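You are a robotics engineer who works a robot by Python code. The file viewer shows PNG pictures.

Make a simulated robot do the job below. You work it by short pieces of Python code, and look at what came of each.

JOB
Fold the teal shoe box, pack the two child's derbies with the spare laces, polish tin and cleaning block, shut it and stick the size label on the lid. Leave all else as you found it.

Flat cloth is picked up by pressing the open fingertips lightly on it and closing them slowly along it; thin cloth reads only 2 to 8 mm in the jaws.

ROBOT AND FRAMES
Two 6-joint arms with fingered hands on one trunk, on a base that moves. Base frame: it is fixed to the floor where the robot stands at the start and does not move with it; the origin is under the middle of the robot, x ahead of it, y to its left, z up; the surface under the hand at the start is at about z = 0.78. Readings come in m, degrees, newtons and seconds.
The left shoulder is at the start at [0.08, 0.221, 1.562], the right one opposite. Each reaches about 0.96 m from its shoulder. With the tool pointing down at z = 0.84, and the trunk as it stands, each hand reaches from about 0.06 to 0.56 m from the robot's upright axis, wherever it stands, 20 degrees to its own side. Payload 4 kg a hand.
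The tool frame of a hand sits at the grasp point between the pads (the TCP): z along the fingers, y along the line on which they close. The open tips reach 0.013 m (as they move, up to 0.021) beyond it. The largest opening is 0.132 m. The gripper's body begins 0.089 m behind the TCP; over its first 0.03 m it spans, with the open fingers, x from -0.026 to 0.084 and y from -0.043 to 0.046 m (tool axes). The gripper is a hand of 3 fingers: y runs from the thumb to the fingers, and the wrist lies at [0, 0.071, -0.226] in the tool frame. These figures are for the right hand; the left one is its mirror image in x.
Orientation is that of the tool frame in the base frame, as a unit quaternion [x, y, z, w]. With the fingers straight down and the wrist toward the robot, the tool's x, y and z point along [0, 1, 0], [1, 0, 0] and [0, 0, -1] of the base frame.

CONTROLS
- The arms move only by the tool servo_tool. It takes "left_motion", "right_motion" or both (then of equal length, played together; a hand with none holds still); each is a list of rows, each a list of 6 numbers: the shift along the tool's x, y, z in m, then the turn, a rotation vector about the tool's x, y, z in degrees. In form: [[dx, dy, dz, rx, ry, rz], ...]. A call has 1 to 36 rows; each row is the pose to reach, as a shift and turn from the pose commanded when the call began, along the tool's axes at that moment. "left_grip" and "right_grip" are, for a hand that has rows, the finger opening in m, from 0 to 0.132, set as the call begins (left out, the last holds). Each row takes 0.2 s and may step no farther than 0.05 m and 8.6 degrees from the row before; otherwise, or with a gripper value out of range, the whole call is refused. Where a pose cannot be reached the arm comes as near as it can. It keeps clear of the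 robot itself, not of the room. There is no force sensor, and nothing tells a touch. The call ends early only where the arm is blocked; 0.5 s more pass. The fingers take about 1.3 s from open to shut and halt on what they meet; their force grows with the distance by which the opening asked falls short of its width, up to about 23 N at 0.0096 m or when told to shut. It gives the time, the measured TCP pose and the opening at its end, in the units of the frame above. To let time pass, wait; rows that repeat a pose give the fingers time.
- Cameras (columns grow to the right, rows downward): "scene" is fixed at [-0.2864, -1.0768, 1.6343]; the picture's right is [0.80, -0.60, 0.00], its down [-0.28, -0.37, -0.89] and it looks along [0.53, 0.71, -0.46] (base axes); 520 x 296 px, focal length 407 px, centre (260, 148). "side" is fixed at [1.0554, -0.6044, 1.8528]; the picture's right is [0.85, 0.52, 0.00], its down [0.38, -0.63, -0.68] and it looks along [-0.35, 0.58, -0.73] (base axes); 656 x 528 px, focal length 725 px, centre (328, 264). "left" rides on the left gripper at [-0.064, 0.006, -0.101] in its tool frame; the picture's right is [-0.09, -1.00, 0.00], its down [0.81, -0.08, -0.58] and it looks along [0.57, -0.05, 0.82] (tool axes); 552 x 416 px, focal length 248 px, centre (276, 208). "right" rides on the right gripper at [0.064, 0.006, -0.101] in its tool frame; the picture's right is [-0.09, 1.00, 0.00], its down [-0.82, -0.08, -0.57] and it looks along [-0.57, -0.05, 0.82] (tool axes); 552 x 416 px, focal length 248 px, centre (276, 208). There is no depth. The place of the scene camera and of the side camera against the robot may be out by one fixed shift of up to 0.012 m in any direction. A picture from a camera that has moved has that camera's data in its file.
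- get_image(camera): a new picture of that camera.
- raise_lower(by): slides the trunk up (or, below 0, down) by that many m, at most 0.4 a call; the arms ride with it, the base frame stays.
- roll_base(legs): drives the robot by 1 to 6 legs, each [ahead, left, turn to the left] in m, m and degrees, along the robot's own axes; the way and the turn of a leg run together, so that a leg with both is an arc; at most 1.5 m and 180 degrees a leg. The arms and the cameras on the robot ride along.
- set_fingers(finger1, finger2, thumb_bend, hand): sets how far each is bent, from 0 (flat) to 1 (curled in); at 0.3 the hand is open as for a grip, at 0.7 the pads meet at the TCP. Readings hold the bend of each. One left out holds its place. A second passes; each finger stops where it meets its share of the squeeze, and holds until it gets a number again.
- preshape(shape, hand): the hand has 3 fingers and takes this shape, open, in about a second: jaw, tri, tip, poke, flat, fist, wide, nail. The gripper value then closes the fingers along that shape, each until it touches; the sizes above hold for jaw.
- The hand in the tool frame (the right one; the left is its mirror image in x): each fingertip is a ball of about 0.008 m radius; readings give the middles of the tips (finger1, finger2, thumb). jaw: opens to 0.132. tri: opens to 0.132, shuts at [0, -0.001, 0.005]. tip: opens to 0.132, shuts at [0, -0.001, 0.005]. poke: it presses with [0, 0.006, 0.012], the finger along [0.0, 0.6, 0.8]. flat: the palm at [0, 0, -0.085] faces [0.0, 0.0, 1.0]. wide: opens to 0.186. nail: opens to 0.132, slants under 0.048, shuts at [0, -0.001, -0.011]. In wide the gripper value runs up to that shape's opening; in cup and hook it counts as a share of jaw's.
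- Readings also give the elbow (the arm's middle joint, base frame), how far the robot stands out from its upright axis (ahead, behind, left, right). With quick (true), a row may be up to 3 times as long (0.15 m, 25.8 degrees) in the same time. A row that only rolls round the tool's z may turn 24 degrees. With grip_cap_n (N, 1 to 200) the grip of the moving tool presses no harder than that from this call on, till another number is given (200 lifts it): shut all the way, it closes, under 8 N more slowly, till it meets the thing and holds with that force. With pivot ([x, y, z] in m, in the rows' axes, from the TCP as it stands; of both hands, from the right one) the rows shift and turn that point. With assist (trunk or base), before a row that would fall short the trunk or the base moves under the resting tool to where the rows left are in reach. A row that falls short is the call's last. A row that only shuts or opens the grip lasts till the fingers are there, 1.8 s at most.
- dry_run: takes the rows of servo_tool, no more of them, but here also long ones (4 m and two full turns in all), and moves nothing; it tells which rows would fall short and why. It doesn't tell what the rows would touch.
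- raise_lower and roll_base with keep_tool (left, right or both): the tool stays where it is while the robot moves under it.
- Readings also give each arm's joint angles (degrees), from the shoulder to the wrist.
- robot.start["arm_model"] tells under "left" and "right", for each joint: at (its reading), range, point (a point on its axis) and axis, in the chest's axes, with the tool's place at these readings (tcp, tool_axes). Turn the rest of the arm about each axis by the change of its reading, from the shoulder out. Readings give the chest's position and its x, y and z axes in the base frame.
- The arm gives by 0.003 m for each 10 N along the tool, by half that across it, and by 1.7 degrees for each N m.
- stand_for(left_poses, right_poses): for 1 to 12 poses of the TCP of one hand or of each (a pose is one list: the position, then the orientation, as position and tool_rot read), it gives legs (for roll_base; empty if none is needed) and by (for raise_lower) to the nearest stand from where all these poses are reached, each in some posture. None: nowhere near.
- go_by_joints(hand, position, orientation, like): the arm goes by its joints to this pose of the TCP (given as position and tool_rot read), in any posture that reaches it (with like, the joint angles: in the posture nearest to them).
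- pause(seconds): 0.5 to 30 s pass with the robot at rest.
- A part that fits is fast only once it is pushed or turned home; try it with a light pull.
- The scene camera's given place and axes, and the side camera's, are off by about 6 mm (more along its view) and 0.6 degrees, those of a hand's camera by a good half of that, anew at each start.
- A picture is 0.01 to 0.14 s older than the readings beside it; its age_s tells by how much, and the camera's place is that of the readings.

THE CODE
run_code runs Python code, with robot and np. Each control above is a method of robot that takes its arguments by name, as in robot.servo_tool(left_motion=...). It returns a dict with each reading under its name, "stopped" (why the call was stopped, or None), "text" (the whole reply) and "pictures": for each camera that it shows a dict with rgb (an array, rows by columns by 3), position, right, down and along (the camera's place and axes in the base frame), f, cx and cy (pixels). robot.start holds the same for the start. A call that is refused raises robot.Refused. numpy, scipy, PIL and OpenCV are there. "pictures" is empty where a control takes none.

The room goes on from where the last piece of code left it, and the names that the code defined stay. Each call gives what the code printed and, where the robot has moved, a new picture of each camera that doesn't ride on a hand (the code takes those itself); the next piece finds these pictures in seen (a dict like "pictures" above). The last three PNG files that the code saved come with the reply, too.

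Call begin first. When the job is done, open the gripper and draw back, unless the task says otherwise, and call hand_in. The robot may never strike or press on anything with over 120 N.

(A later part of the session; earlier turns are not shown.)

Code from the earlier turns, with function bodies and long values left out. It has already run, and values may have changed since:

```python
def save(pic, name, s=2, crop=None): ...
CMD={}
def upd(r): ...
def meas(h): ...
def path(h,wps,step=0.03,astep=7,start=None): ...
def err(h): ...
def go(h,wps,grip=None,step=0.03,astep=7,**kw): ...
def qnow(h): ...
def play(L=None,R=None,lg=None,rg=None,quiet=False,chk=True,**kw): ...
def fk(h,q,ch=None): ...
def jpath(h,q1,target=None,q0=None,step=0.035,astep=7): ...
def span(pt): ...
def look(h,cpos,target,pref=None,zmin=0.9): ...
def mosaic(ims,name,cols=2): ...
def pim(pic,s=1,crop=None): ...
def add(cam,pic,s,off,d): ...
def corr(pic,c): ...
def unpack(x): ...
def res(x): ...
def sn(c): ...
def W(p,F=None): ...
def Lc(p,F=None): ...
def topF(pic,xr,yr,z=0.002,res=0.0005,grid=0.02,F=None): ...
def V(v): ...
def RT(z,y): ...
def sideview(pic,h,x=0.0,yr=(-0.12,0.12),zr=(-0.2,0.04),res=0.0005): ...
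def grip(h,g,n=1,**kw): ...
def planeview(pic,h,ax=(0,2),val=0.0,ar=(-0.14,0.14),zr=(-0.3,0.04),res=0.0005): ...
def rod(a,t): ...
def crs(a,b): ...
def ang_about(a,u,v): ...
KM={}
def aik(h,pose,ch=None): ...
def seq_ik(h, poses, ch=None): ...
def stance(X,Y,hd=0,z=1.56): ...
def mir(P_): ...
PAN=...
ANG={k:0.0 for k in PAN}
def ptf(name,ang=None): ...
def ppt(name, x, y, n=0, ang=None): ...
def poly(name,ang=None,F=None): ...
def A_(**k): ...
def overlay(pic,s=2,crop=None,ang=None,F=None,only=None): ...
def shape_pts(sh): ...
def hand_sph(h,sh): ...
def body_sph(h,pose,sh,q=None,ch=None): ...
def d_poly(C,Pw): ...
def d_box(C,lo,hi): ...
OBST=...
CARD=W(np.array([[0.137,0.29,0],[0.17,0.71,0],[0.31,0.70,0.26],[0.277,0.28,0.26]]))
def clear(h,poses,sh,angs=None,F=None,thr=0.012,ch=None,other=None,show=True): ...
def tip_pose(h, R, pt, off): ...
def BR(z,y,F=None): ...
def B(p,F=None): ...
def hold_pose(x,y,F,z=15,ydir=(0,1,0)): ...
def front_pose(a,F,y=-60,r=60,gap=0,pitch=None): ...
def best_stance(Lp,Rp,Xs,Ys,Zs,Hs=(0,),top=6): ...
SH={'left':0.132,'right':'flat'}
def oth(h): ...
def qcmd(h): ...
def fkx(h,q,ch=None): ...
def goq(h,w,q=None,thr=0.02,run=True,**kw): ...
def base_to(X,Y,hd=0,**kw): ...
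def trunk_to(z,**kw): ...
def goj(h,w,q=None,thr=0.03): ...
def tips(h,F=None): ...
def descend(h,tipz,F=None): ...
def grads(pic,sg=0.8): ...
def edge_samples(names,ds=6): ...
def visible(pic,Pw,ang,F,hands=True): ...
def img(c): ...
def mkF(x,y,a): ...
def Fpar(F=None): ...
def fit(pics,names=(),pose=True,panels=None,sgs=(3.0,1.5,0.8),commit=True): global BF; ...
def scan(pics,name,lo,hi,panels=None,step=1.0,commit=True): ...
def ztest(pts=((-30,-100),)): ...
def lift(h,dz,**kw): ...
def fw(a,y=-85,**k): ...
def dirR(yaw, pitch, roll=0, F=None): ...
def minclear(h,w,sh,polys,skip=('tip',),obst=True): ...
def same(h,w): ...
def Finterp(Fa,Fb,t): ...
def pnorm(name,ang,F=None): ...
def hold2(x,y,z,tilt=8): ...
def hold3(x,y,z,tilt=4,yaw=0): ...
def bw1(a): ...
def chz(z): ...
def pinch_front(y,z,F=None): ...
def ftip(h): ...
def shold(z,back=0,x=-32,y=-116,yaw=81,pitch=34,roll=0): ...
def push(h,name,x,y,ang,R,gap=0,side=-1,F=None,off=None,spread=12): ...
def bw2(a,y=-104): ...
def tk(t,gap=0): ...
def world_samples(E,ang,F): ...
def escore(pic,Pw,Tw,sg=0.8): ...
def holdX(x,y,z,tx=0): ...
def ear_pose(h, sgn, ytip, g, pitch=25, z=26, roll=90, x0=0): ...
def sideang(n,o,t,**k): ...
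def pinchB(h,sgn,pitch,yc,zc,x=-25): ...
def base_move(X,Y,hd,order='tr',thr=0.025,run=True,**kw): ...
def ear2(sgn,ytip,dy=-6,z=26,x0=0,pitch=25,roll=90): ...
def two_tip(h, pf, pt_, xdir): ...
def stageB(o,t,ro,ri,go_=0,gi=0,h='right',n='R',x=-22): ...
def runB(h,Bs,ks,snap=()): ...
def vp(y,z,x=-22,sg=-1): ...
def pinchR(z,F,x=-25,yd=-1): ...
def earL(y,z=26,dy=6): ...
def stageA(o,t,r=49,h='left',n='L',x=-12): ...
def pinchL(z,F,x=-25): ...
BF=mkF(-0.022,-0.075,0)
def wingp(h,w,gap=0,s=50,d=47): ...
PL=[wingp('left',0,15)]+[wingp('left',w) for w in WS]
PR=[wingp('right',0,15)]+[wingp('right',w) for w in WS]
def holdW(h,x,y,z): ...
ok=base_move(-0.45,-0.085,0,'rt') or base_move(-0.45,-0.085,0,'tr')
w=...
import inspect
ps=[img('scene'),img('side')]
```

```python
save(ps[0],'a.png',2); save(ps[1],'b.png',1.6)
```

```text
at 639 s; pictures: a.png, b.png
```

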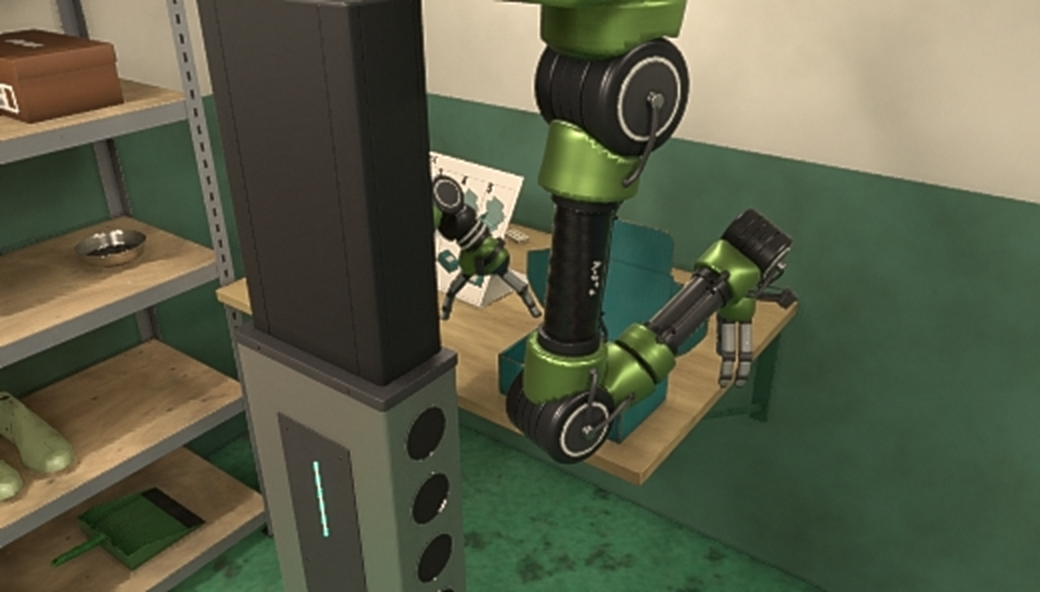

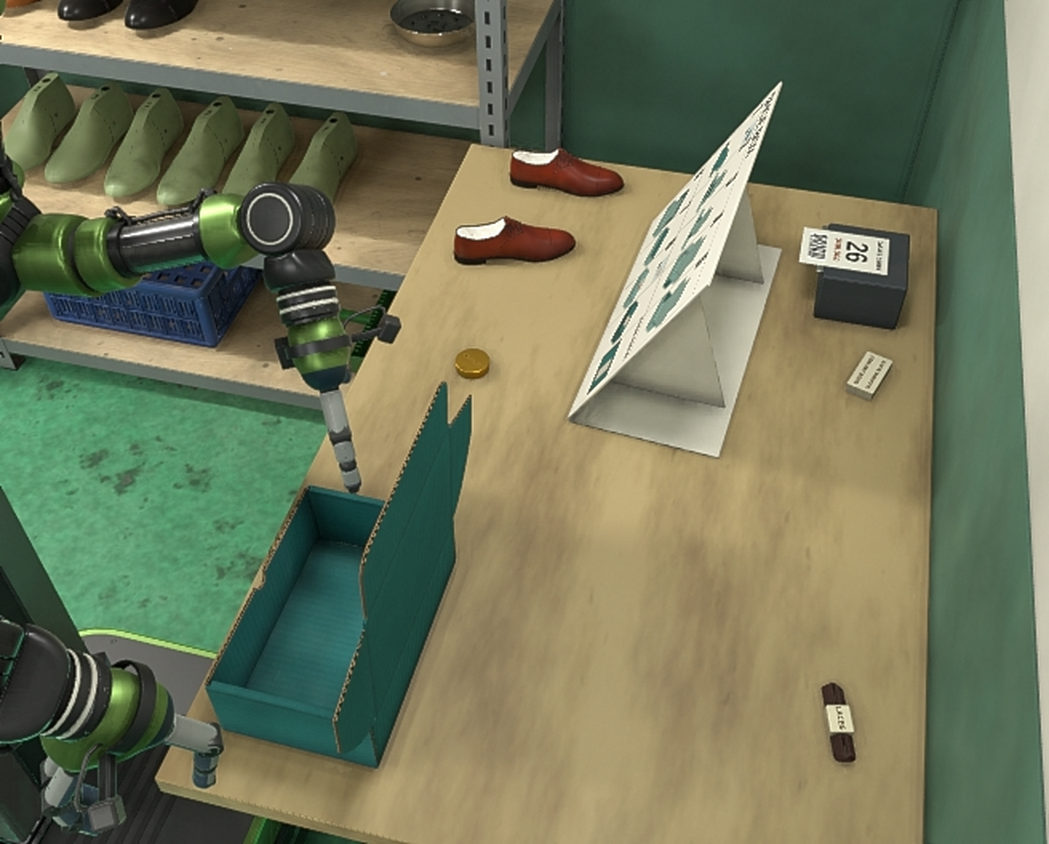

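```python
w=holdW('left',-30,0,135)
goq('left',w,same('left',w))
pt=path('left',[holdW('left',-22,0,20)],0.02,7)
clear('left',pt,SH['left'],other=(CMD['right'],SH['right']))
print(SH)
ws=[wingp('right',a) for a in range(0,121,10)]
print(seq_ik('right',ws)[0])
for a,wp in zip(range(0,121,10),ws): print(a,(Lc(wp[0],BF)*1000).round())
clear('right',ws,'flat',angs=[A_(wR=a,lid=-2) for a in range(0,121,10)],other=(holdW('left',-22,0,10),SH['left']))
```

```text
left at [ 0.5095 -0.1433  0.9166] err mm [-0.7 -0.5 -0.4] deg [ 0.2 -0.1  0.1] w 0.1513 J [-23.8  -4.4 114.1  35.9 -91.3 120. ]
left near: base-f1tip 8@5, base-f2tip 8@5, base-thtip 10@5, table-f1tip 10@5, table-f2tip 10@5, table-thtip 12@5
{'left': 0.15, 'right': 0.07}
15.427656914465288
0 [ 108. -184.  114.]
10 [  98. -187.  114.]
20 [  88. -188.  114.]
30 [  78. -187.  115.]
40 [  67. -185.  115.]
50 [  58. -180.  115.]
60 [  50. -174.  115.]
70 [  43. -166.  116.]
80 [  38. -157.  116.]
90 [  35. -147.  116.]
100 [  34. -140.  116.]
110 [  33. -133.  116.]
120 [  33. -126.  116.]
right near: wR-f1tip -1@8, wR-f2tip -1@10, wR-f1 1@0, wR-f2 6@12
at 641 s; pictures: scene, side
```

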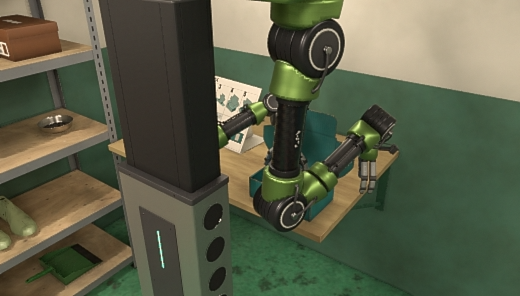

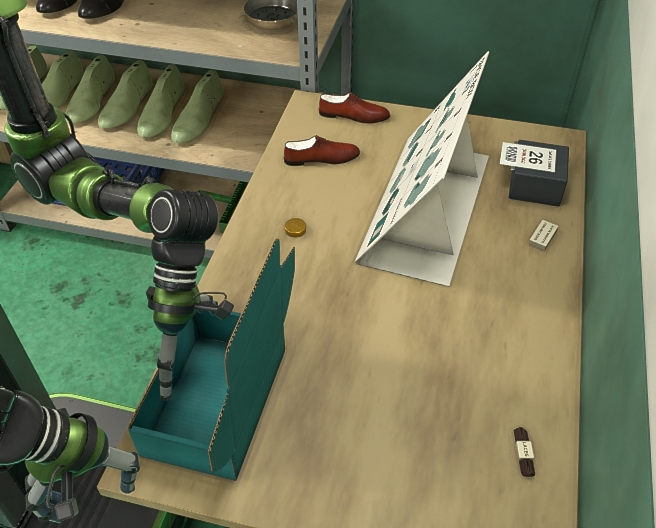

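```python
play(L=pt)
descend('left',4)
upd(robot.preshape(shape='flat',hand='right')); SH['right']='flat'
w0=wingp('right',0,gap=15)
wa=(w0[0]+V([0.02,-0.09,0.03]),w0[1])
print(aik('right',wa),qnow('right'))
ptr=goq('right',wa,run=False)
```

```text
left at [ 0.5183 -0.1407  0.8016] err mm [ 0.4 -0.1 -0.4] deg [0.1 0.  0.2] w 0.1513 J [-23.   -4.2  94.6  37.5 -76.1 107.8]
left at [ 0.5198 -0.1418  0.7893] err mm [ 1.9 -1.2  3.5] deg [ 0.1 -0.1 -0.1] w 0.1495 J [-23.1  -3.7  91.9  38.  -74.2 106.4]
[[ -8.4  82.6   7.4]
 [-32.9  81.9   8.2]
 [-19.9 -85.8   8.4]]
[array([  23.879 ,   42.028 ,   29.0042, -150.6675,   95.6065,   49.1892]), array([  23.879 ,   42.028 ,   29.0042,   29.3376,  -95.5935, -130.8158])] [ 18.7 -14.4 133.5  30.3 -91.5 136.3]
right near: 
[ 18. -14. 133.  30. -91. 137.] [  24.   42.   29. -151.   96.   49.] 50
at 645 s; pictures: scene, side
```

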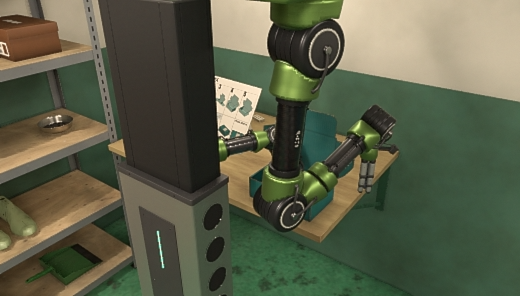

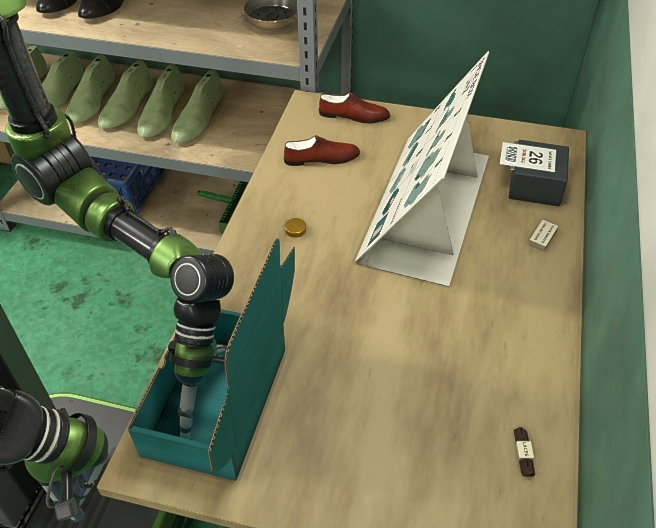

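```python
m,qs=seq_ik('right',ws); print(m); print(qs.round())
for d in ([0.0,-0.05,0.0],[0,-0.04,0.08],[0.0,-0.06,0.05]):
    wa=(w0[0]+V(d),w0[1]); print(d,[a.round() for a in aik('right',wa)])
print(KM['right']['rg'])
```

```text
15.392312958066185
[[  16.   26.   51.   32.  -98. -121.]
 [  18.   23.   57.   33.  -99. -119.]
 [  19.   19.   63.   34.  -99. -116.]
 [  19.   15.   68.   34. -100. -114.]
 [  20.   12.   73.   35. -100. -111.]
 [  20.    9.   76.   35.  -99. -109.]
 [  20.    7.   79.   36.  -99. -108.]
 [  19.    5.   82.   36.  -99. -107.]
 [  18.    3.   84.   36.  -98. -105.]
 [  17.    2.   85.   37.  -97. -103.]
 [  16.    1.   87.   37.  -96. -102.]
 [  16.    0.   88.   37.  -95. -100.]
 [  15.   -1.   88.   37.  -94.  -99.]]
[0.0, -0.05, 0.0] [array([  21.,   34.,   38., -149.,   95.,   52.]), array([  21.,   34.,   38.,   31.,  -95., -128.])]
[0, -0.04, 0.08] [array([  20.,   28.,   62., -147.,  110.,   63.]), array([  20.,   28.,   62.,   33., -110., -117.])]
[0.0, -0.06, 0.05] [array([  22.,   31.,   52., -149.,  105.,   57.]), array([  22.,   31.,   52.,   31., -105., -123.])]
[[-107.  107.]
 [ -66.  124.]
 [   2.  147.]
 [-164.  164.]
 [-115.  115.]
 [-172.  172.]]
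at 645 s; pictures: none, as the robot has not moved
```

```python
wa=(w0[0]+V([0.0,-0.06,0.03]),w0[1])
q=same('right',wa); print(q)
ptr=goq('right',wa,q,run=False)
P=np.array([Lc(p[0],BF)*1000 for p in ptr]); print(P[::5].round())
clear('right',path('right',[w0,ws[0]],0.02,7,start=wa),'flat')
```

```text
[  21.924    32.1624   46.7592   30.6854 -101.4841 -125.1734]
right near: 
[ 18. -14. 133.  30. -91. 137.] [  22.   32.   47.   31. -101. -125.] 41
[[ -27. -291.  185.]
 [  34. -332.  157.]
 [ 101. -348.  139.]
 [ 161. -339.  128.]
 [ 200. -310.  122.]
 [ 211. -275.  122.]
 [ 196. -246.  127.]
 [ 160. -235.  136.]
 [ 124. -244.  143.]]
right near: wR-f1tip -1@4, wR-f1 0@4
at 645 s; pictures: none, as the robot has not moved
```

```python
goq('right',wa,q)
go('right',[w0],step=0.02)
print(tips('right').round(1))
p=img('side'); mosaic([overlay(p,3,(60,230,330,528)),pim(img('right'),1.5)],'a.png')
```

```text
right at [ 0.7271 -0.3345  0.9265] err mm [ 1.2 -0.   1.4] deg [-0.3 -0.  -0. ] w 0.0003 J [  22.2   31.3   48.9   30.5 -102.6 -124.9]
right at [ 0.71   -0.2765  0.8956] err mm [1.7 0.6 0.5] deg [-0.3 -0.  -0. ] w 0.0003 J [  16.2   28.9   47.6   32.2  -96.3 -121.8]
[[ 108.3 -164.9  134.2]
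 [ 131.9 -160.   134.3]
 [ 123.7 -177.7  136. ]]
at 656 s; pictures: scene, side, a.png
```

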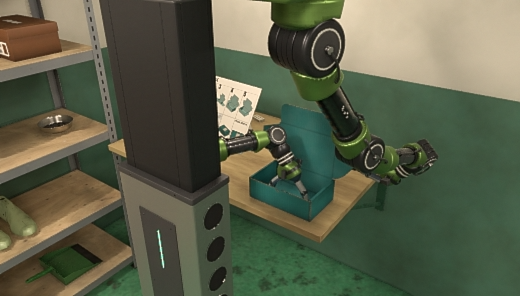

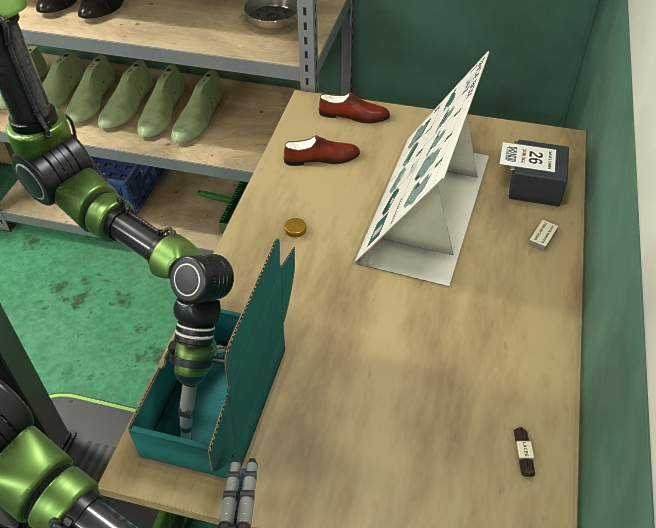

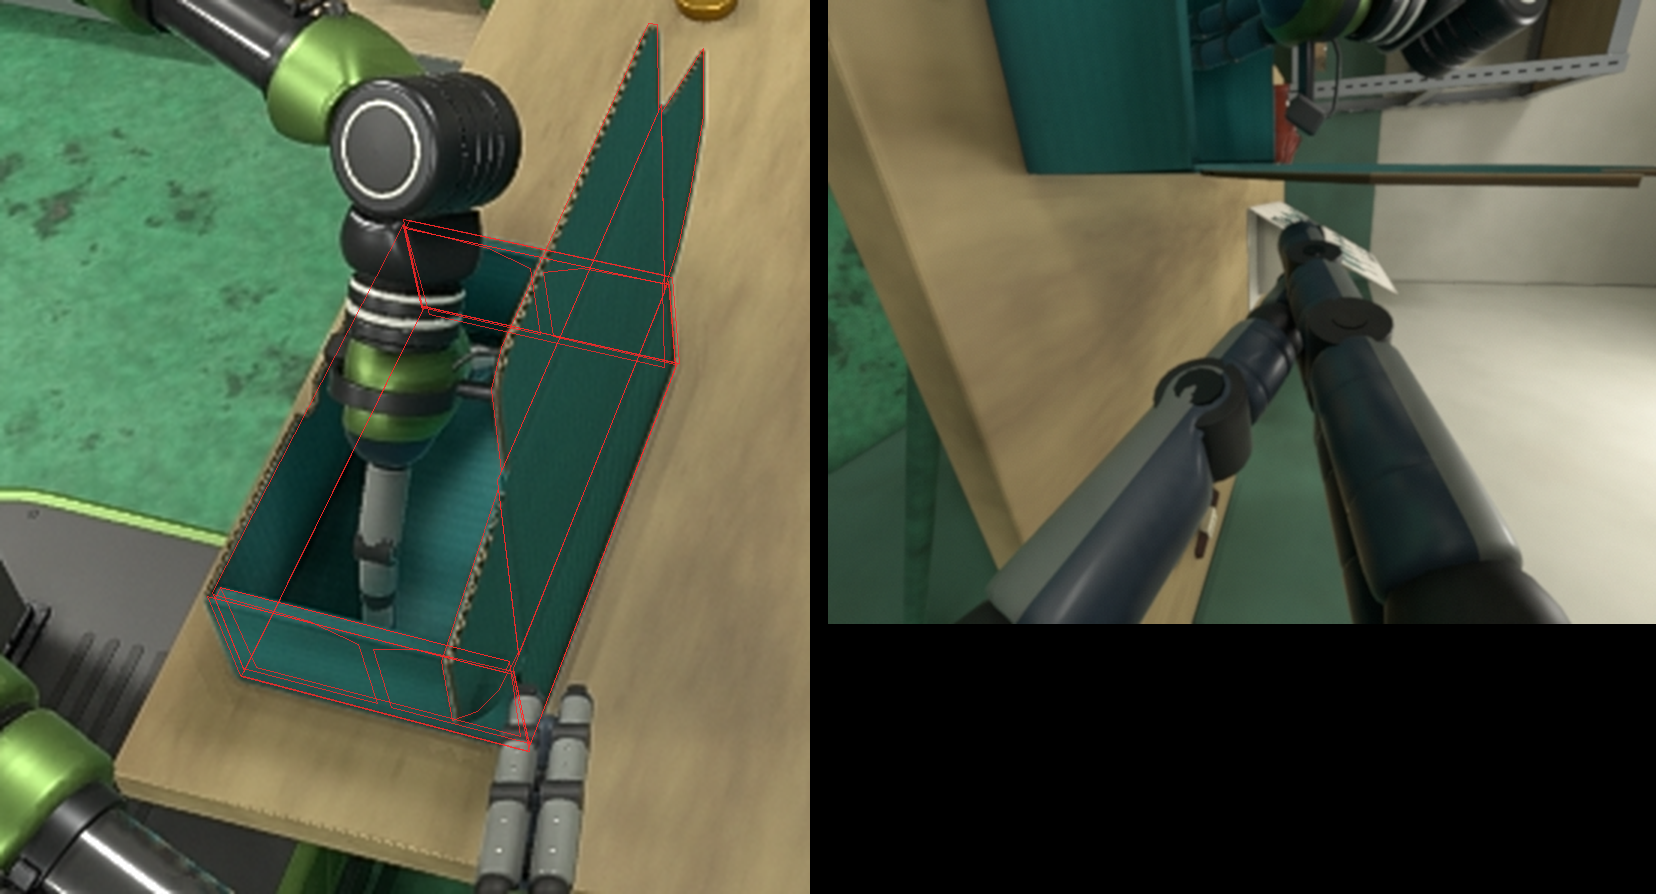

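```python
pt=[wingp('right',0,gap=g) for g in (10,5)]+[wingp('right',a) for a in range(0,51,5)]
play(R=pt)
ANG['wR']=50
print(tips('right').round(1)); print(tips('left').round(1))
p=img('side'); mosaic([overlay(p,3,(60,230,330,528)),pim(img('right'),1.5)],'a.png')
```

```text
right at [ 0.6456 -0.2918  0.8982] err mm [ 1.1 -0.   1. ] deg [ 0. -0.  0.] w 0.0003 J [  20.6    9.    77.2   35.5  -99.8 -109.6]
[[  46.2 -160.3  136.8]
 [  70.3 -159.5  136.1]
 [  58.9 -174.6  138.6]]
[[ -8.7  78.3   5.9]
 [-32.   79.3   5.3]
 [-20.5 -84.4   5.7]]
at 659 s; pictures: scene, side, a.png
```

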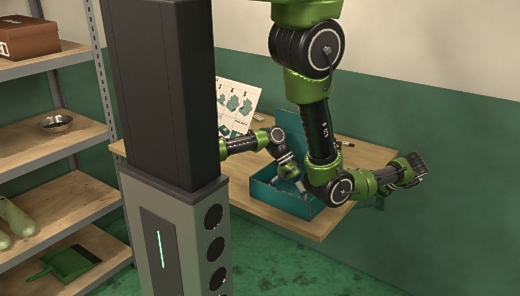

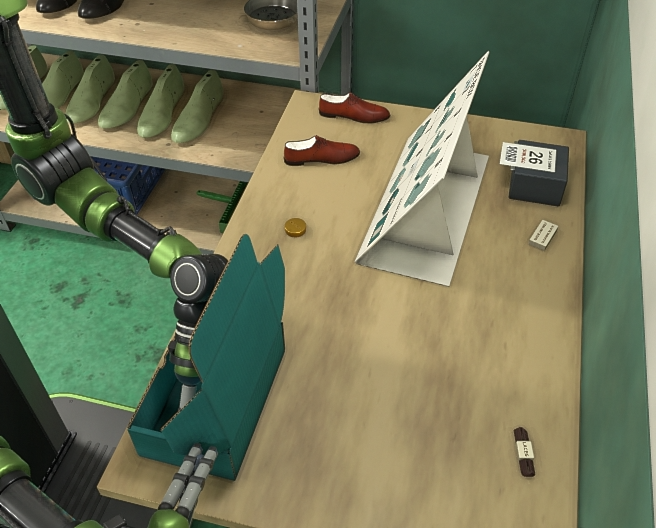

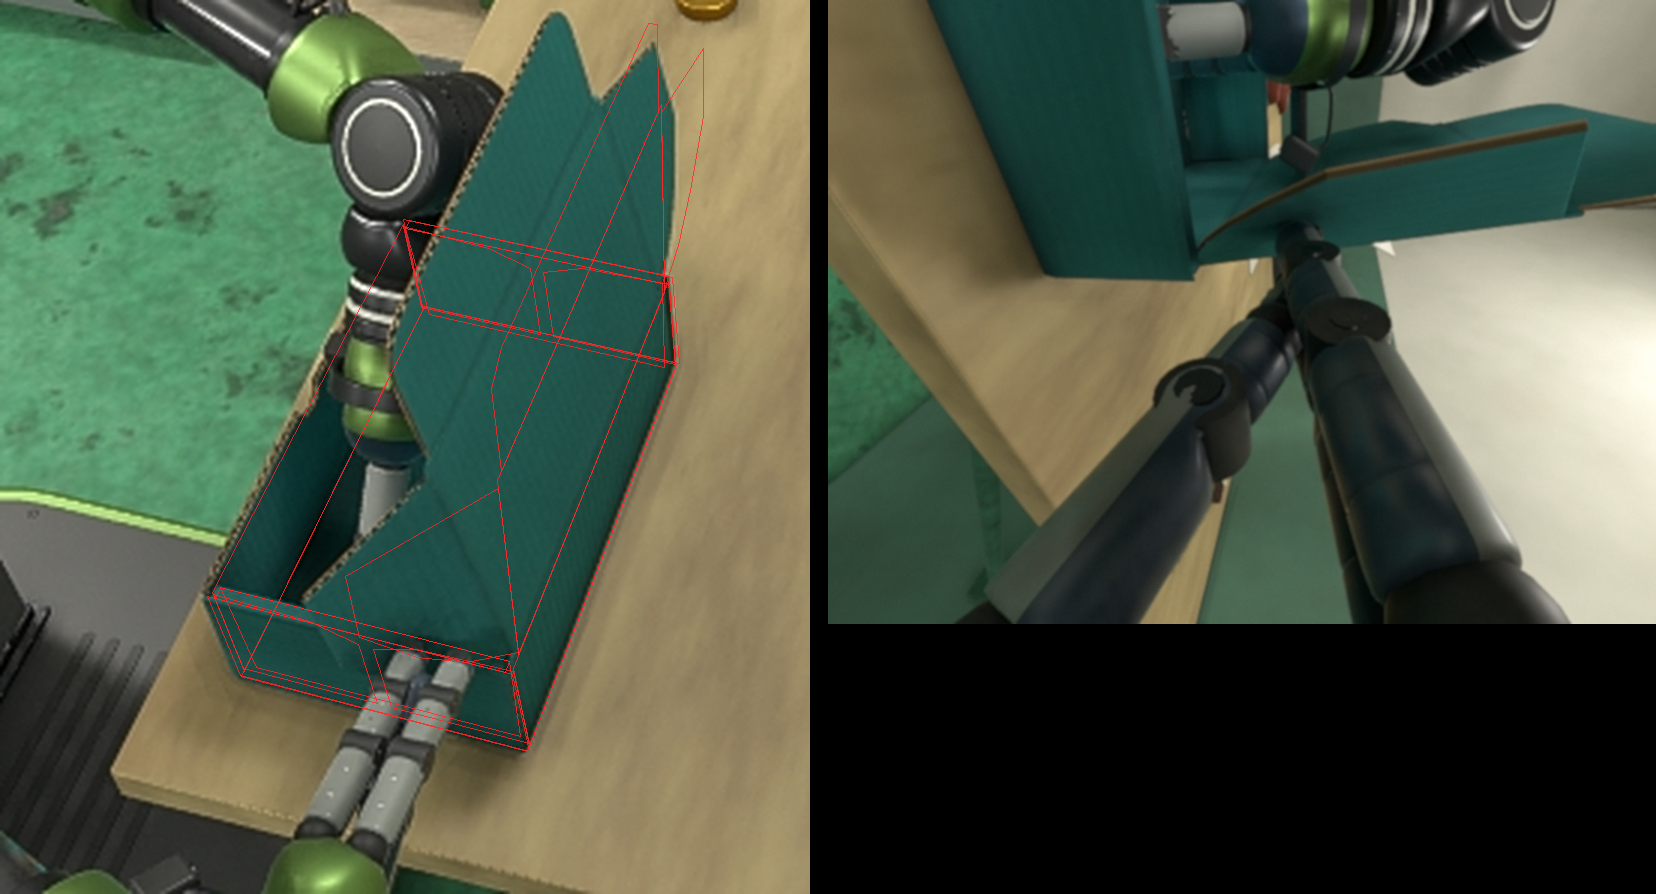

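```python
print(err('left'))
pt=[wingp('right',a) for a in range(55,81,5)]
play(R=pt)
print(tips('right').round(1)); print(tips('left').round(1)); print(err('left'))
p=img('side'); ANG['wR']=75; ANG['lid']=15
mosaic([overlay(p,3,(60,230,330,528)),pim(img('right'),1.5)],'a.png')
```

```text
(array([ 0.0022, -0.002 ,  0.0024]), array([ 0.032 , -0.227 , -0.0545]))
right at [ 0.6202 -0.2746  0.8986] err mm [1.3 0.1 0.8] deg [ 0.1 -0.  -0.2] w 0.0003 J [  19.     3.1   84.4   36.5  -98.3 -105.1]
[[  27.6 -136.2  137.2]
 [  51.7 -136.6  136.5]
 [  39.5 -151.1  139. ]]
[[ -8.9  78.8   4.8]
 [-32.4  79.5   5.4]
 [-20.8 -86.2   6.7]]
(array([ 0.0023, -0.0022,  0.0021]), array([ 0.1295, -0.0975, -0.0545]))
at 661 s; pictures: scene, side, a.png
```

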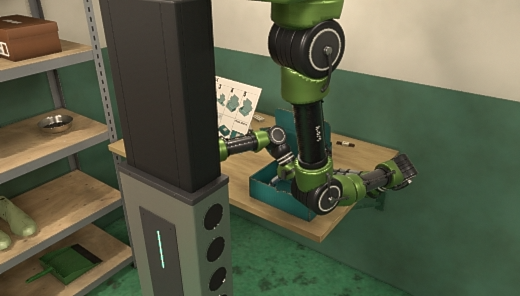

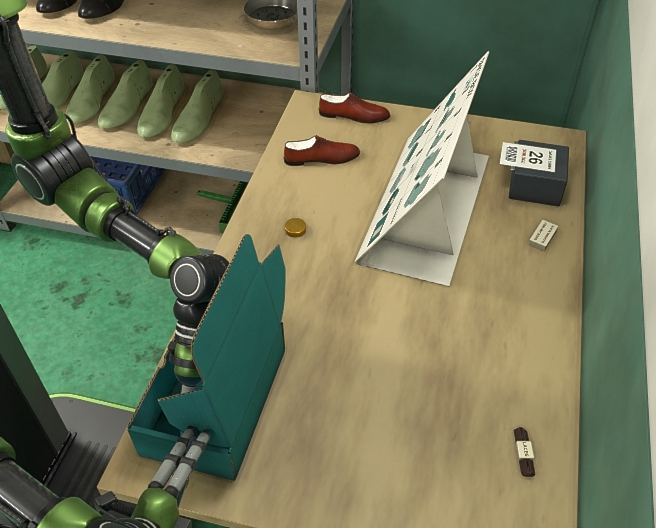

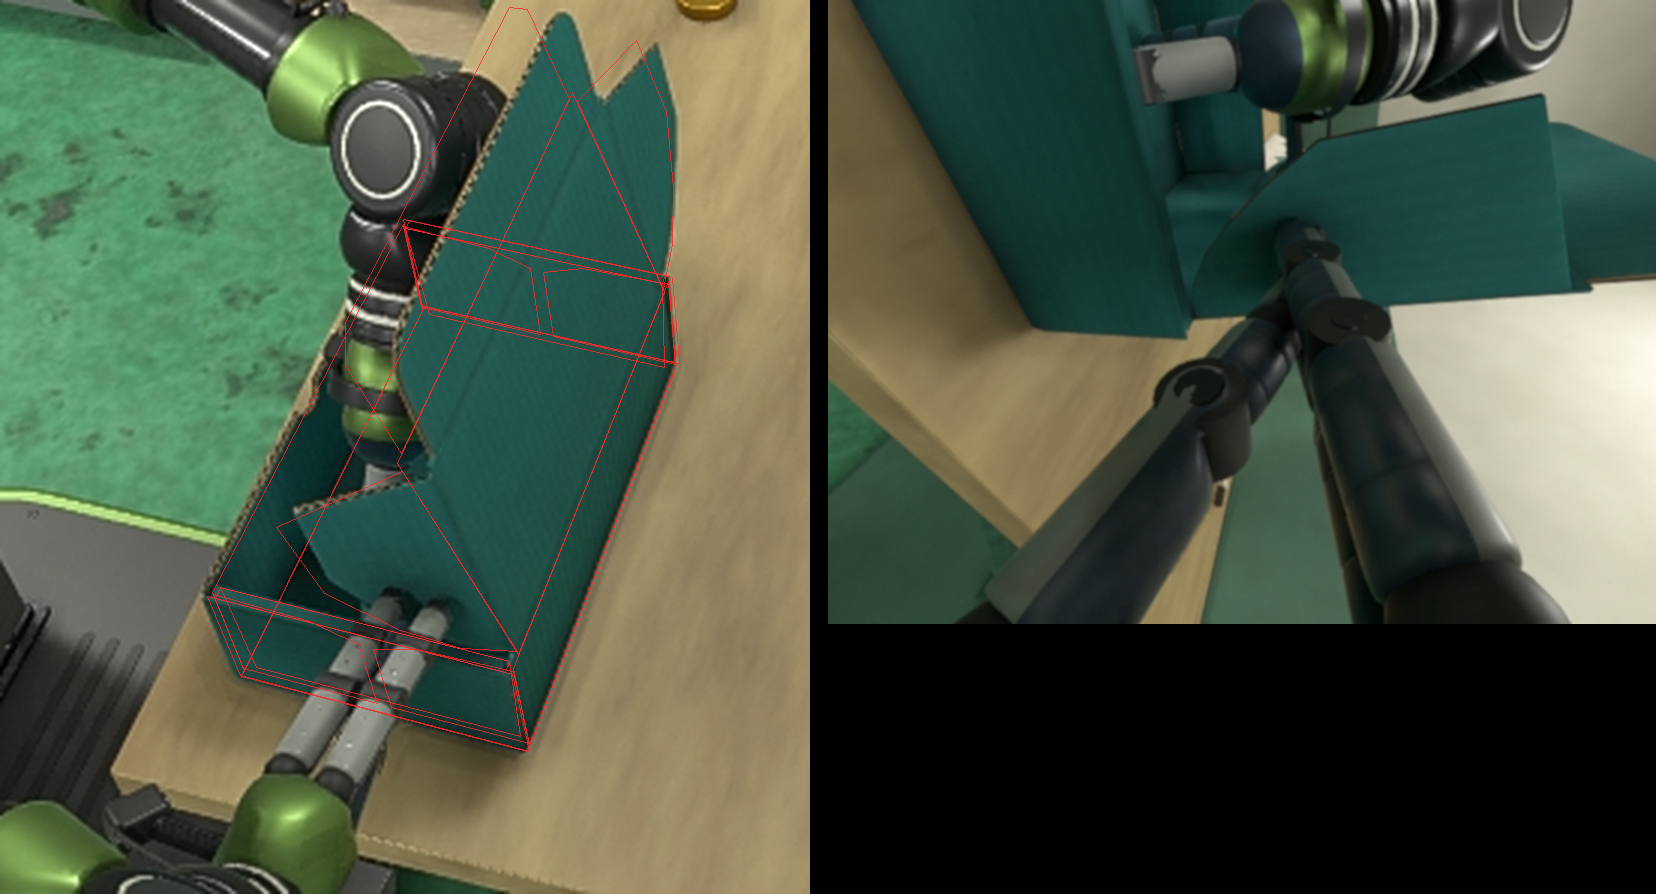

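```python
lift('left',-0.002)
def wingp2(h,w,gap=0,s=62,d=50,lid=8):
    n='wL' if h=='left' else 'wR'; sg=1 if h=='left' else -1
    R=dirR(-sg*np.interp(w,[0,45,120],[104,92,80]),12,0)
    return push(h,n,163.5+s,sg*(117+d),A_(**{n:w,'lid':lid}),R,gap=gap,off=np.array([0,0.023,0.016]))
pt=path('right',[wingp2('right',80)],0.006)+[wingp2('right',a) for a in range(84,117,4)]
play(R=pt)
print(tips('right').round(1)); print(tips('left').round(1))
p1=img('side'); ANG['wR']=116; ANG['lid']=8
i1=overlay(p1,3,(60,230,330,528))
pt=[wingp2('right',a) for a in range(112,59,-6)]
play(R=pt)
p2=img('side'); ANG['wR']=80
mosaic([i1,overlay(p2,3,(60,230,330,528))],'a.png')
```

```text
left at [ 0.5203 -0.1428  0.7876] err mm [ 2.4 -2.2  3.8] deg [ 0.1 -0.1 -0.1] w 0.1507 J [-23.1  -3.7  92.   37.9 -74.2 106.3]
right at [ 0.5941 -0.2509  0.9005] err mm [ 1.7 -0.2 -0.2] deg [0.1 0.1 0. ] w 0.0003 J [ 16.2  -5.3  93.9  37.8 -92.7 -95.8]
[[  12.1 -104.8  139.1]
 [  35.9 -108.5  138.4]
 [  21.8 -121.2  141. ]]
[[ -8.2  79.    5.9]
 [-32.4  79.5   5. ]
 [-20.1 -84.7   5.6]]
right at [ 0.6198 -0.2884  0.8997] err mm [ 0.7  2.4 -2.7] deg [ 0.1 -0.1 -0.3] w 0.0003 J [  21.     3.3   84.6   36.3  -99.9 -106.7]
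at 668 s; pictures: scene, side, a.png
```

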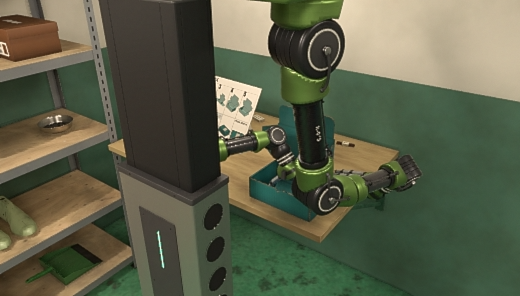

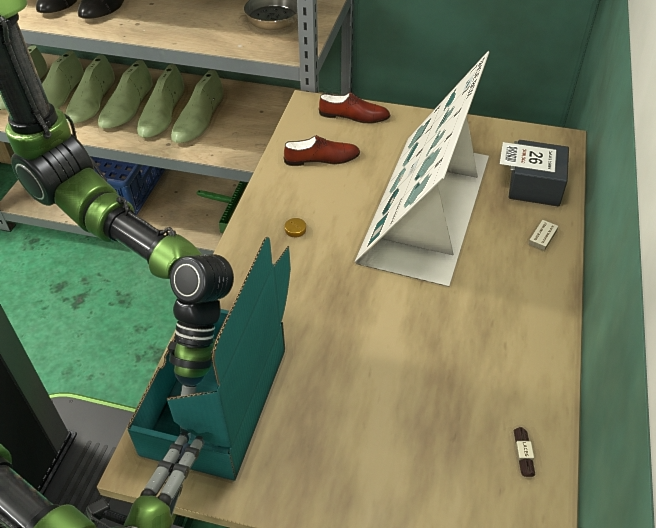

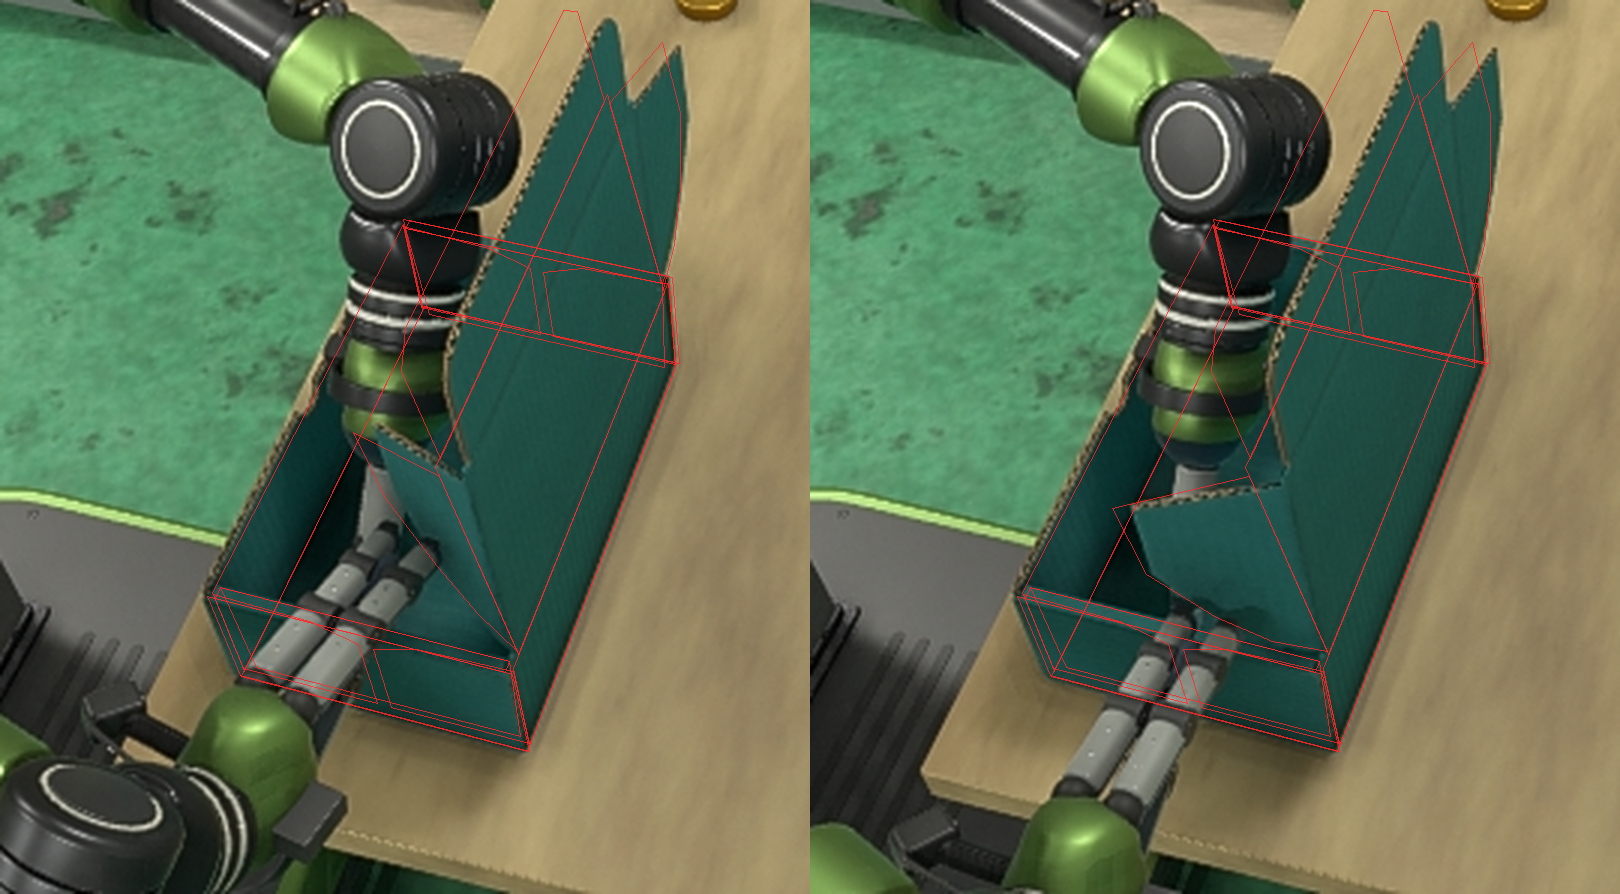

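```python
ANG['wR']=78; ANG['lid']=3
go('right',[(CMD['right'][0]+V([-0.05,-0.07,0.03]),None)],step=0.02)
go('left',[holdW('left',-24,0,30),holdW('left',-30,0,135)],step=0.02)
wl=[wingp('left',a) for a in range(0,81,10)]+[wingp2('left',a) for a in range(84,117,8)]
m,qs=seq_ik('left',wl); print(m); print(qs.round())
w0=wingp('left',0,gap=15)
for d in ([0.0,0.04,0.0],[0,0.0,0.1],[-0.04,0.05,0.02],[-0.1,0.05,0.03]):
    wa=(w0[0]+V(d),w0[1]); print(d,[a.round() for a in aik('left',wa)]); clear('left',[wa],'flat',thr=0.04)
clear('left',[w0]+wl,'flat',angs=[A_()]+[A_(wL=a) for a in list(range(0,81,10))+list(range(84,117,8))],thr=0.04)
print(Lc(w0[0]),qnow('left'))
```

```text
right at [ 0.5935 -0.3706  0.9314] err mm [ 1.7  1.8 -1. ] deg [ 0.1  0.  -0.2] w 0.0003 J [  33.6    1.1   92.2   34.4 -111.5 -114. ]
left at [ 0.5109 -0.1431  0.9174] err mm [ 0.7 -0.3  0.4] deg [ 0.1 -0.1 -0.1] w 0.1506 J [-23.5  -4.3 114.3  36.2 -91.4 119.8]
13.912964950342015
[[  19.   30.   46. -149.   98.   54.]
 [  20.   26.   52. -148.   99.   57.]
 [  21.   22.   58. -147.  100.   59.]
 [  22.   18.   64. -147.  101.   62.]
 [  23.   15.   69. -146.  101.   64.]
 [  23.   12.   73. -145.  101.   66.]
 [  23.   10.   76. -145.  101.   68.]
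 [  23.    8.   78. -145.  101.   69.]
 [  22.    6.   81. -144.  100.   71.]
 [  23.    2.   86. -144.  100.   73.]
 [  22.    0.   88. -143.   99.   75.]
 [  22.   -1.   89. -143.   98.   77.]
 [  21.   -2.   90. -143.   97.   78.]
 [  20.   -3.   91. -143.   96.   80.]]
[0.0, 0.04, 0.0] [array([  22.,   39.,   30., -150.,   93.,   48.]), array([  22.,   39.,   30.,   30.,  -93., -132.])]
left near: card-wrist 23@0, wL-f1tip 29@0, card-palm 29@0, wL-f1 33@0
[0, 0.0, 0.1] [array([  19.,   28.,   65., -146.,  113.,   65.]), array([  19.,   28.,   65.,   34., -113., -115.])]
left near: wL-f1tip 26@0, wL-f1 31@0
[-0.04, 0.05, 0.02] [array([  25.,   27.,   54., -151.,  105.,   52.]), array([  25.,   27.,   54.,   29., -105., -128.])]
left near: wL-f2tip 14@0, wL-f1tip 19@0, wL-f2 21@0, wL-f1 25@0, wL-thtip 27@0, wL-th 36@0
[-0.1, 0.05, 0.03] [array([  28.,   16.,   72., -150.,  113.,   53.]), array([  28.,   16.,   72.,   30., -113., -127.])]
left near: 
left near: wL-f1tip -1@10, wL-f2tip 0@12, wL-f1 6@1, wL-f2 8@12, wL-thtip 14@11, card-wrist 20@0, wL-th 22@1, lid-f2tip 24@9, lid-f2 29@9, outL-th 40@14
[0.1078 0.1053 0.1131] [-23.5  -4.3 114.3  36.2 -91.4 119.8]
at 671 s; pictures: scene, side
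```

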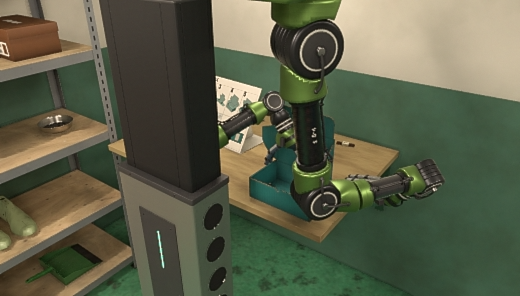

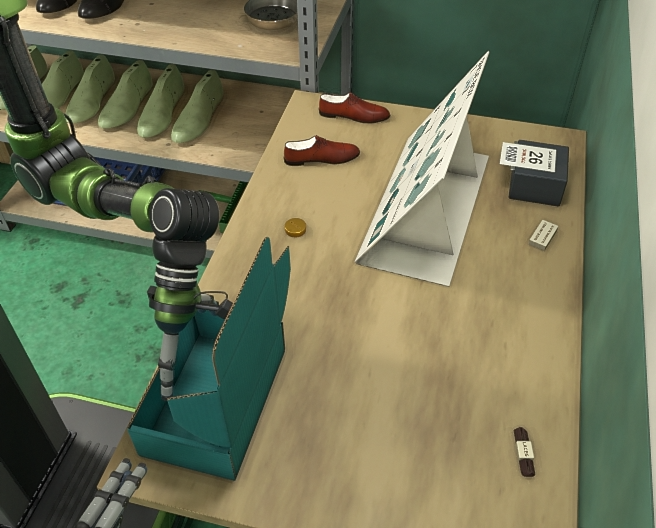

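```python
def wingp3(h,w,gap=0,s=50,d=47,lid=0):
    n='wL' if h=='left' else 'wR'; sg=1 if h=='left' else -1
    R=dirR(-sg*np.interp(w,[0,45,120],[93,90,80]),12,0)
    return push(h,n,163.5+s,sg*(117+d),A_(**{n:w,'lid':lid}),R,gap=gap,off=np.array([0,0.023,0.016]))
w0=wingp3('left',0,gap=22)
wb=(w0[0]+V([0,0.055,0.01]),w0[1]); wa=(w0[0]+V([-0.10,0.06,0.01]),w0[1])
wl=[wingp3('left',a,s=np.interp(a,[40,80],[50,62]),d=np.interp(a,[40,80],[47,50]),lid=np.interp(a,[0,30,80,116],[3,8,8,4])) for a in range(0,117,4)]
ap=path('left',[wb,w0,wl[0]],0.015,7,start=wa)
m,qs=seq_ik('left',ap+wl); print(m); print(qs[[0,7,12,-1]].round())
clear('left',ap,'flat',thr=0.05)
clear('left',wl,'flat',angs=[A_(wL=a,lid=np.interp(a,[0,30,80,116],[3,8,8,4])) for a in range(0,117,4)],thr=0.05)
SH['left']='flat'
wm=(B([-80,120,170]),CMD['left'][1])
go('left',[wm]); upd(robot.preshape(shape='flat',hand='left'))
qa=same('left',wa); ptl=goq('left',wa,qa,run=False)
print(np.array([Lc(p[0])*1000 for p in ptl])[::4].round())
```

```text
8.443174004805869
[[  31.   15.   71. -148.  107.   59.]
 [  25.   28.   50. -147.   97.   60.]
 [  22.   20.   61. -146.   98.   65.]
 [  20.   -3.   91. -143.   96.   81.]]
left near: wL-f1tip -0@12, wL-f1 -0@12, wL-thtip 12@12, wL-th 14@12, wL-f2tip 22@2, wL-f2 24@12, lid-f1tip 39@12, card-palm 41@6, lid-f1 46@12, lid-f2tip 47@12
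left near: wL-f2tip -1@28, wL-f1tip -1@24, wL-f1 -0@0, wL-f2 6@29, wL-thtip 12@0, wL-th 14@0, lid-f2tip 29@29, lid-f2 29@29, lid-f1tip 39@0, lid-thtip 43@29, outL-th 43@29, lid-th 45@29, inL-th 46@29, outL-f1tip 46@21, outL-f2tip 46@22, lid-f1 46@0, inL-f1tip 47@22, inL-f2tip 47@23
left at [ 0.4291 -0.0412  0.9511] err mm [ 0.1  0.1 -0.9] deg [ 0.  -0.1  0.1] w 0.1506 J [  -3.5  -14.8  129.8   42.2 -106.9  108.7]
left near: wL-f1 -11@8, wL-th -10@12, wL-thtip -9@8, wL-f1tip -8@7, wL-f2 -4@9, wL-f2tip 0@24, tuck-cam 14@7, lid-cam 18@8, wL-palm 18@12, wL-cam 19@10
[  -3.  -14.  129.   42. -107.  108.] [  32.   13.   73.   32. -108. -122.] 30
[[-78.  51. 163.]
 [ -8.  71. 144.]
 [ 46.  83. 136.]
 [ 81.  89. 134.]
 [ 92.  96. 134.]
 [ 79. 108. 135.]
 [ 48. 132. 132.]
 [ 10. 166. 124.]]
at 674 s; pictures: scene, side
```

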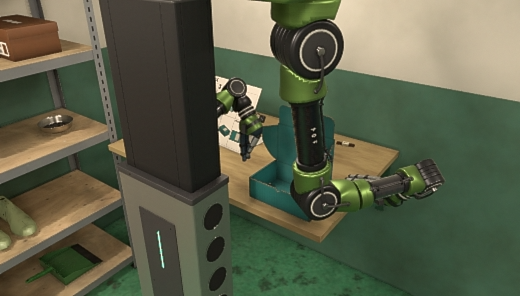

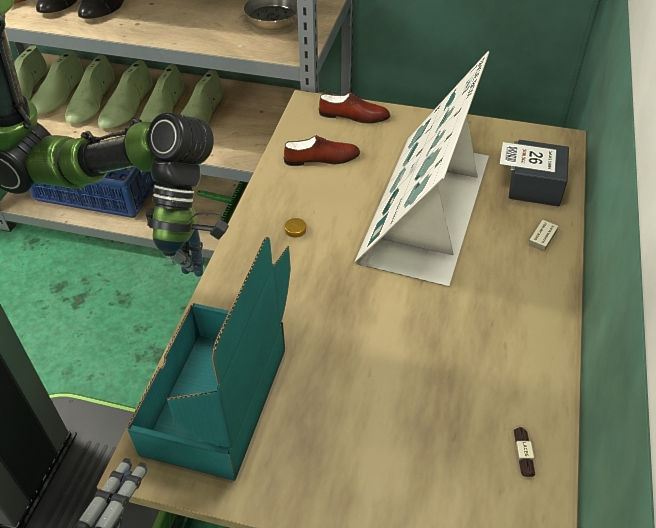

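```python
OBST['shoes']=([-0.11,0.55,0],[0.14,0.84,0.08])
def mind(h,pt,sh,ang=None,other=True):
    c=clear(h,pt,sh,angs=ang,thr=0.1,show=False,other=(CMD[oth(h)],SH[oth(h)]) if other else None)
    if not c: return 0.1,None
    k=min(c,key=lambda k:c[k][0]); return c[k][0],k
q0=qcmd('left'); res=[]
for j1 in (25,35,45):
  for j2,j3 in ((-10,120),(0,110),(-10,105)):
    for j6 in (60,0,-60):
        qm=np.array([j1,j2,j3,37,-105,j6],float)
        p1=jpath('left',qm,q0=q0,step=0.05,astep=14); p2=jpath('left',qa,q0=qm,step=0.05,astep=14)
        d,k=mind('left',p1+p2,'flat'); res.append((round(d,3),k,qm))
res.sort(key=lambda r:-r[0])
for r in res[:5]: print(r)
```

```text
(np.float64(0.037), ('wL', 'f2tip'), array([  45.,    0.,  110.,   37., -105.,   60.]))
(np.float64(0.037), ('wL', 'f2tip'), array([  45.,  -10.,  105.,   37., -105.,    0.]))
(np.float64(0.036), ('wL', 'f2tip'), array([  45.,  -10.,  120.,   37., -105.,    0.]))
(np.float64(0.036), ('wL', 'f2tip'), array([  45.,    0.,  110.,   37., -105.,    0.]))
(np.float64(0.035), ('wL', 'f2tip'), array([  45.,  -10.,  120.,   37., -105.,   60.]))
at 674 s; pictures: none, as the robot has not moved
```

```python
def via(h,qs,wend=None):
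    q0=qcmd(h); pt=[]
    for i,q in enumerate(qs):
        pt+=jpath(h,np.asarray(q,float),wend if i==len(qs)-1 else None,q0=q0); q0=np.asarray(q,float)
    return pt
def pl(h,pt,**kw): return play(**{'L' if h=='left' else 'R':pt},**kw)
pt=via('left',[[45,-10,120,37,-105,0],qa],wa); print(mind('left',pt,'flat'),len(pt))
pl('left',pt[:16],chk=False,quiet=True); pl('left',pt[16:],chk=False)
wh=holdW('right',-30,0,135); qh=same('right',wh); print(qh,qnow('right'))
q0=qcmd('right'); res=[]
for j1 in (15,25,35):
  for j2,j3 in ((-15,125),(-20,115),(-5,120)):
    for j6 in (60,0,-60,110):
        qm=np.array([j1,j2,j3,37,-100,j6],float)
        p1=jpath('right',qm,q0=q0,step=0.05,astep=14); p2=jpath('right',qh,q0=qm,step=0.05,astep=14)
        d,k=mind('right',p1+p2,0.07); res.append((round(d,3),k,qm))
res.sort(key=lambda r:-r[0])
for r in res[:5]: print(r)
clear('right',path('right',[holdW('right',-22,0,10)],start=wh),0.15,thr=0.03)
```

```text
(np.float64(0.035920803208990965), ('wL', 'f2tip')) 31
left at [0.4946 0.1038 0.907 ] err mm [-0.5 -1.5  0.7] deg [ 0.  -0.2 -0.2] w 0.0 J [  31.8   11.6   75.2   32.  -108.  -121.4]
[-27.4821  -2.3269 111.6799  34.5402 -88.2773 123.6247] [  33.6    1.    92.3   34.4 -111.5 -114.1]
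(np.float64(-0.005), ('wR', 'cam'), array([  15.,  -20.,  115.,   37., -100.,   60.]))
(np.float64(-0.006), ('wR', 'cam'), array([  15.,  -15.,  125.,   37., -100.,  110.]))
(np.float64(-0.007), ('wR', 'th'), array([  25.,  -15.,  125.,   37., -100.,  110.]))
(np.float64(-0.01), ('wR', 'th'), array([  15.,  -15.,  125.,   37., -100.,    0.]))
(np.float64(-0.01), ('wR', 'cam'), array([  25.,  -20.,  115.,   37., -100.,   60.]))
right near: base-f1tip -2@4, base-f2tip -2@4, base-thtip -0@4, table-f1tip 0@4, table-f2tip 0@4, table-thtip 2@4, wR-wrist 4@4, base-f1 7@4, base-f2 7@4, lid-cam 8@4, table-f1 9@4, table-f2 9@4, base-th 9@4, table-th 11@4, tuck-cam 15@0, lid-wrist 26@4, tuck-wrist 26@4, back-cam 26@4
at 681 s; pictures: scene, side
```

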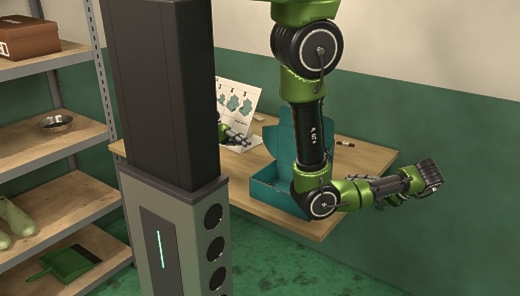

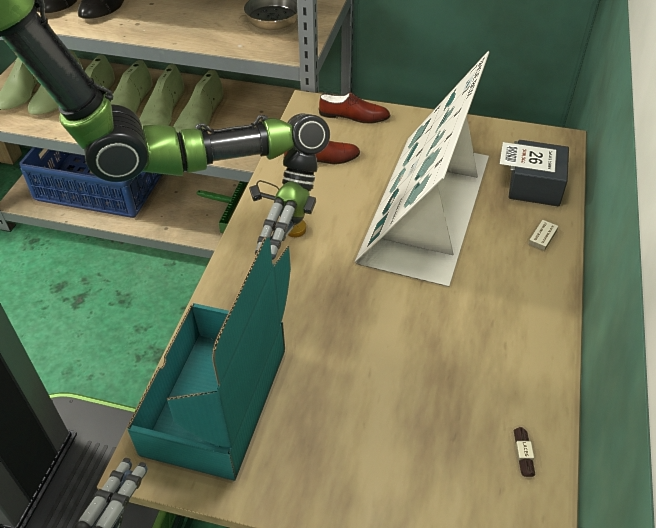

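```python
hx,hy=-36,14
wf=holdW('right',-110,-130,170); qf=same('right',wf); print(qf)
q0=qcmd('right'); res=[]
for j1 in (25,35,45):
  for j2,j3 in ((-15,125),(-20,115),(-5,120)):
    for j6 in (60,0,-60,110):
        qm=np.array([j1,j2,j3,37,-100,j6],float)
        p1=jpath('right',qm,q0=q0,step=0.05,astep=14); p2=jpath('right',qf,q0=qm,step=0.05,astep=14)
        d,k=mind('right',p1+p2,0.07); res.append((round(d,3),k,qm))
res.sort(key=lambda r:-r[0])
for r in res[:5]: print(r)
p3=path('right',[holdW('right',-90,hy,140),holdW('right',hx,hy,125),holdW('right',hx,hy,20)],start=wf)
print(seq_ik('right',p3)[0]); clear('right',p3,0.15,thr=0.03,other=(CMD['left'],'flat'))
clear('left',wl,'flat',angs=[A_(wL=a,lid=8) for a in range(0,117,4)],thr=0.0,other=(holdW('right',hx,hy,10),0.15))
```

```text
[  -8.6806  -19.5     133.2      40.4369 -102.381   112.3525]
(np.float64(0.056), ('wR', 'th'), array([  45.,  -15.,  125.,   37., -100.,  110.]))
(np.float64(0.055), ('wR', 'th'), array([  45.,  -15.,  125.,   37., -100.,   60.]))
(np.float64(0.054), ('wR', 'th'), array([  35.,  -15.,  125.,   37., -100.,  110.]))
(np.float64(0.052), ('wR', 'th'), array([  35.,  -15.,  125.,   37., -100.,   60.]))
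(np.float64(0.051), ('wR', 'th'), array([  25.,  -15.,  125.,   37., -100.,  110.]))
5.883181669722035
right near: base-f1tip 8@10, base-f2tip 8@10, base-thtip 10@10, table-f1tip 10@10, table-f2tip 10@10, table-thtip 12@10, lid-cam 16@6, tuck-cam 16@6, inL-thtip 16@10, base-f1 17@10, base-f2 17@10, table-f1 19@10, table-f2 19@10, base-th 19@10, efL-thtip 20@10, inL-th 21@10, table-th 21@10, front-f2 22@10, outL-thtip 23@8, front-f2tip 24@8, efL-th 24@10, wR-wrist 25@10, outL-th 27@8
left near: wL-f2tip -3@29, wL-f1tip -1@24
at 681 s; pictures: none, as the robot has not moved
```

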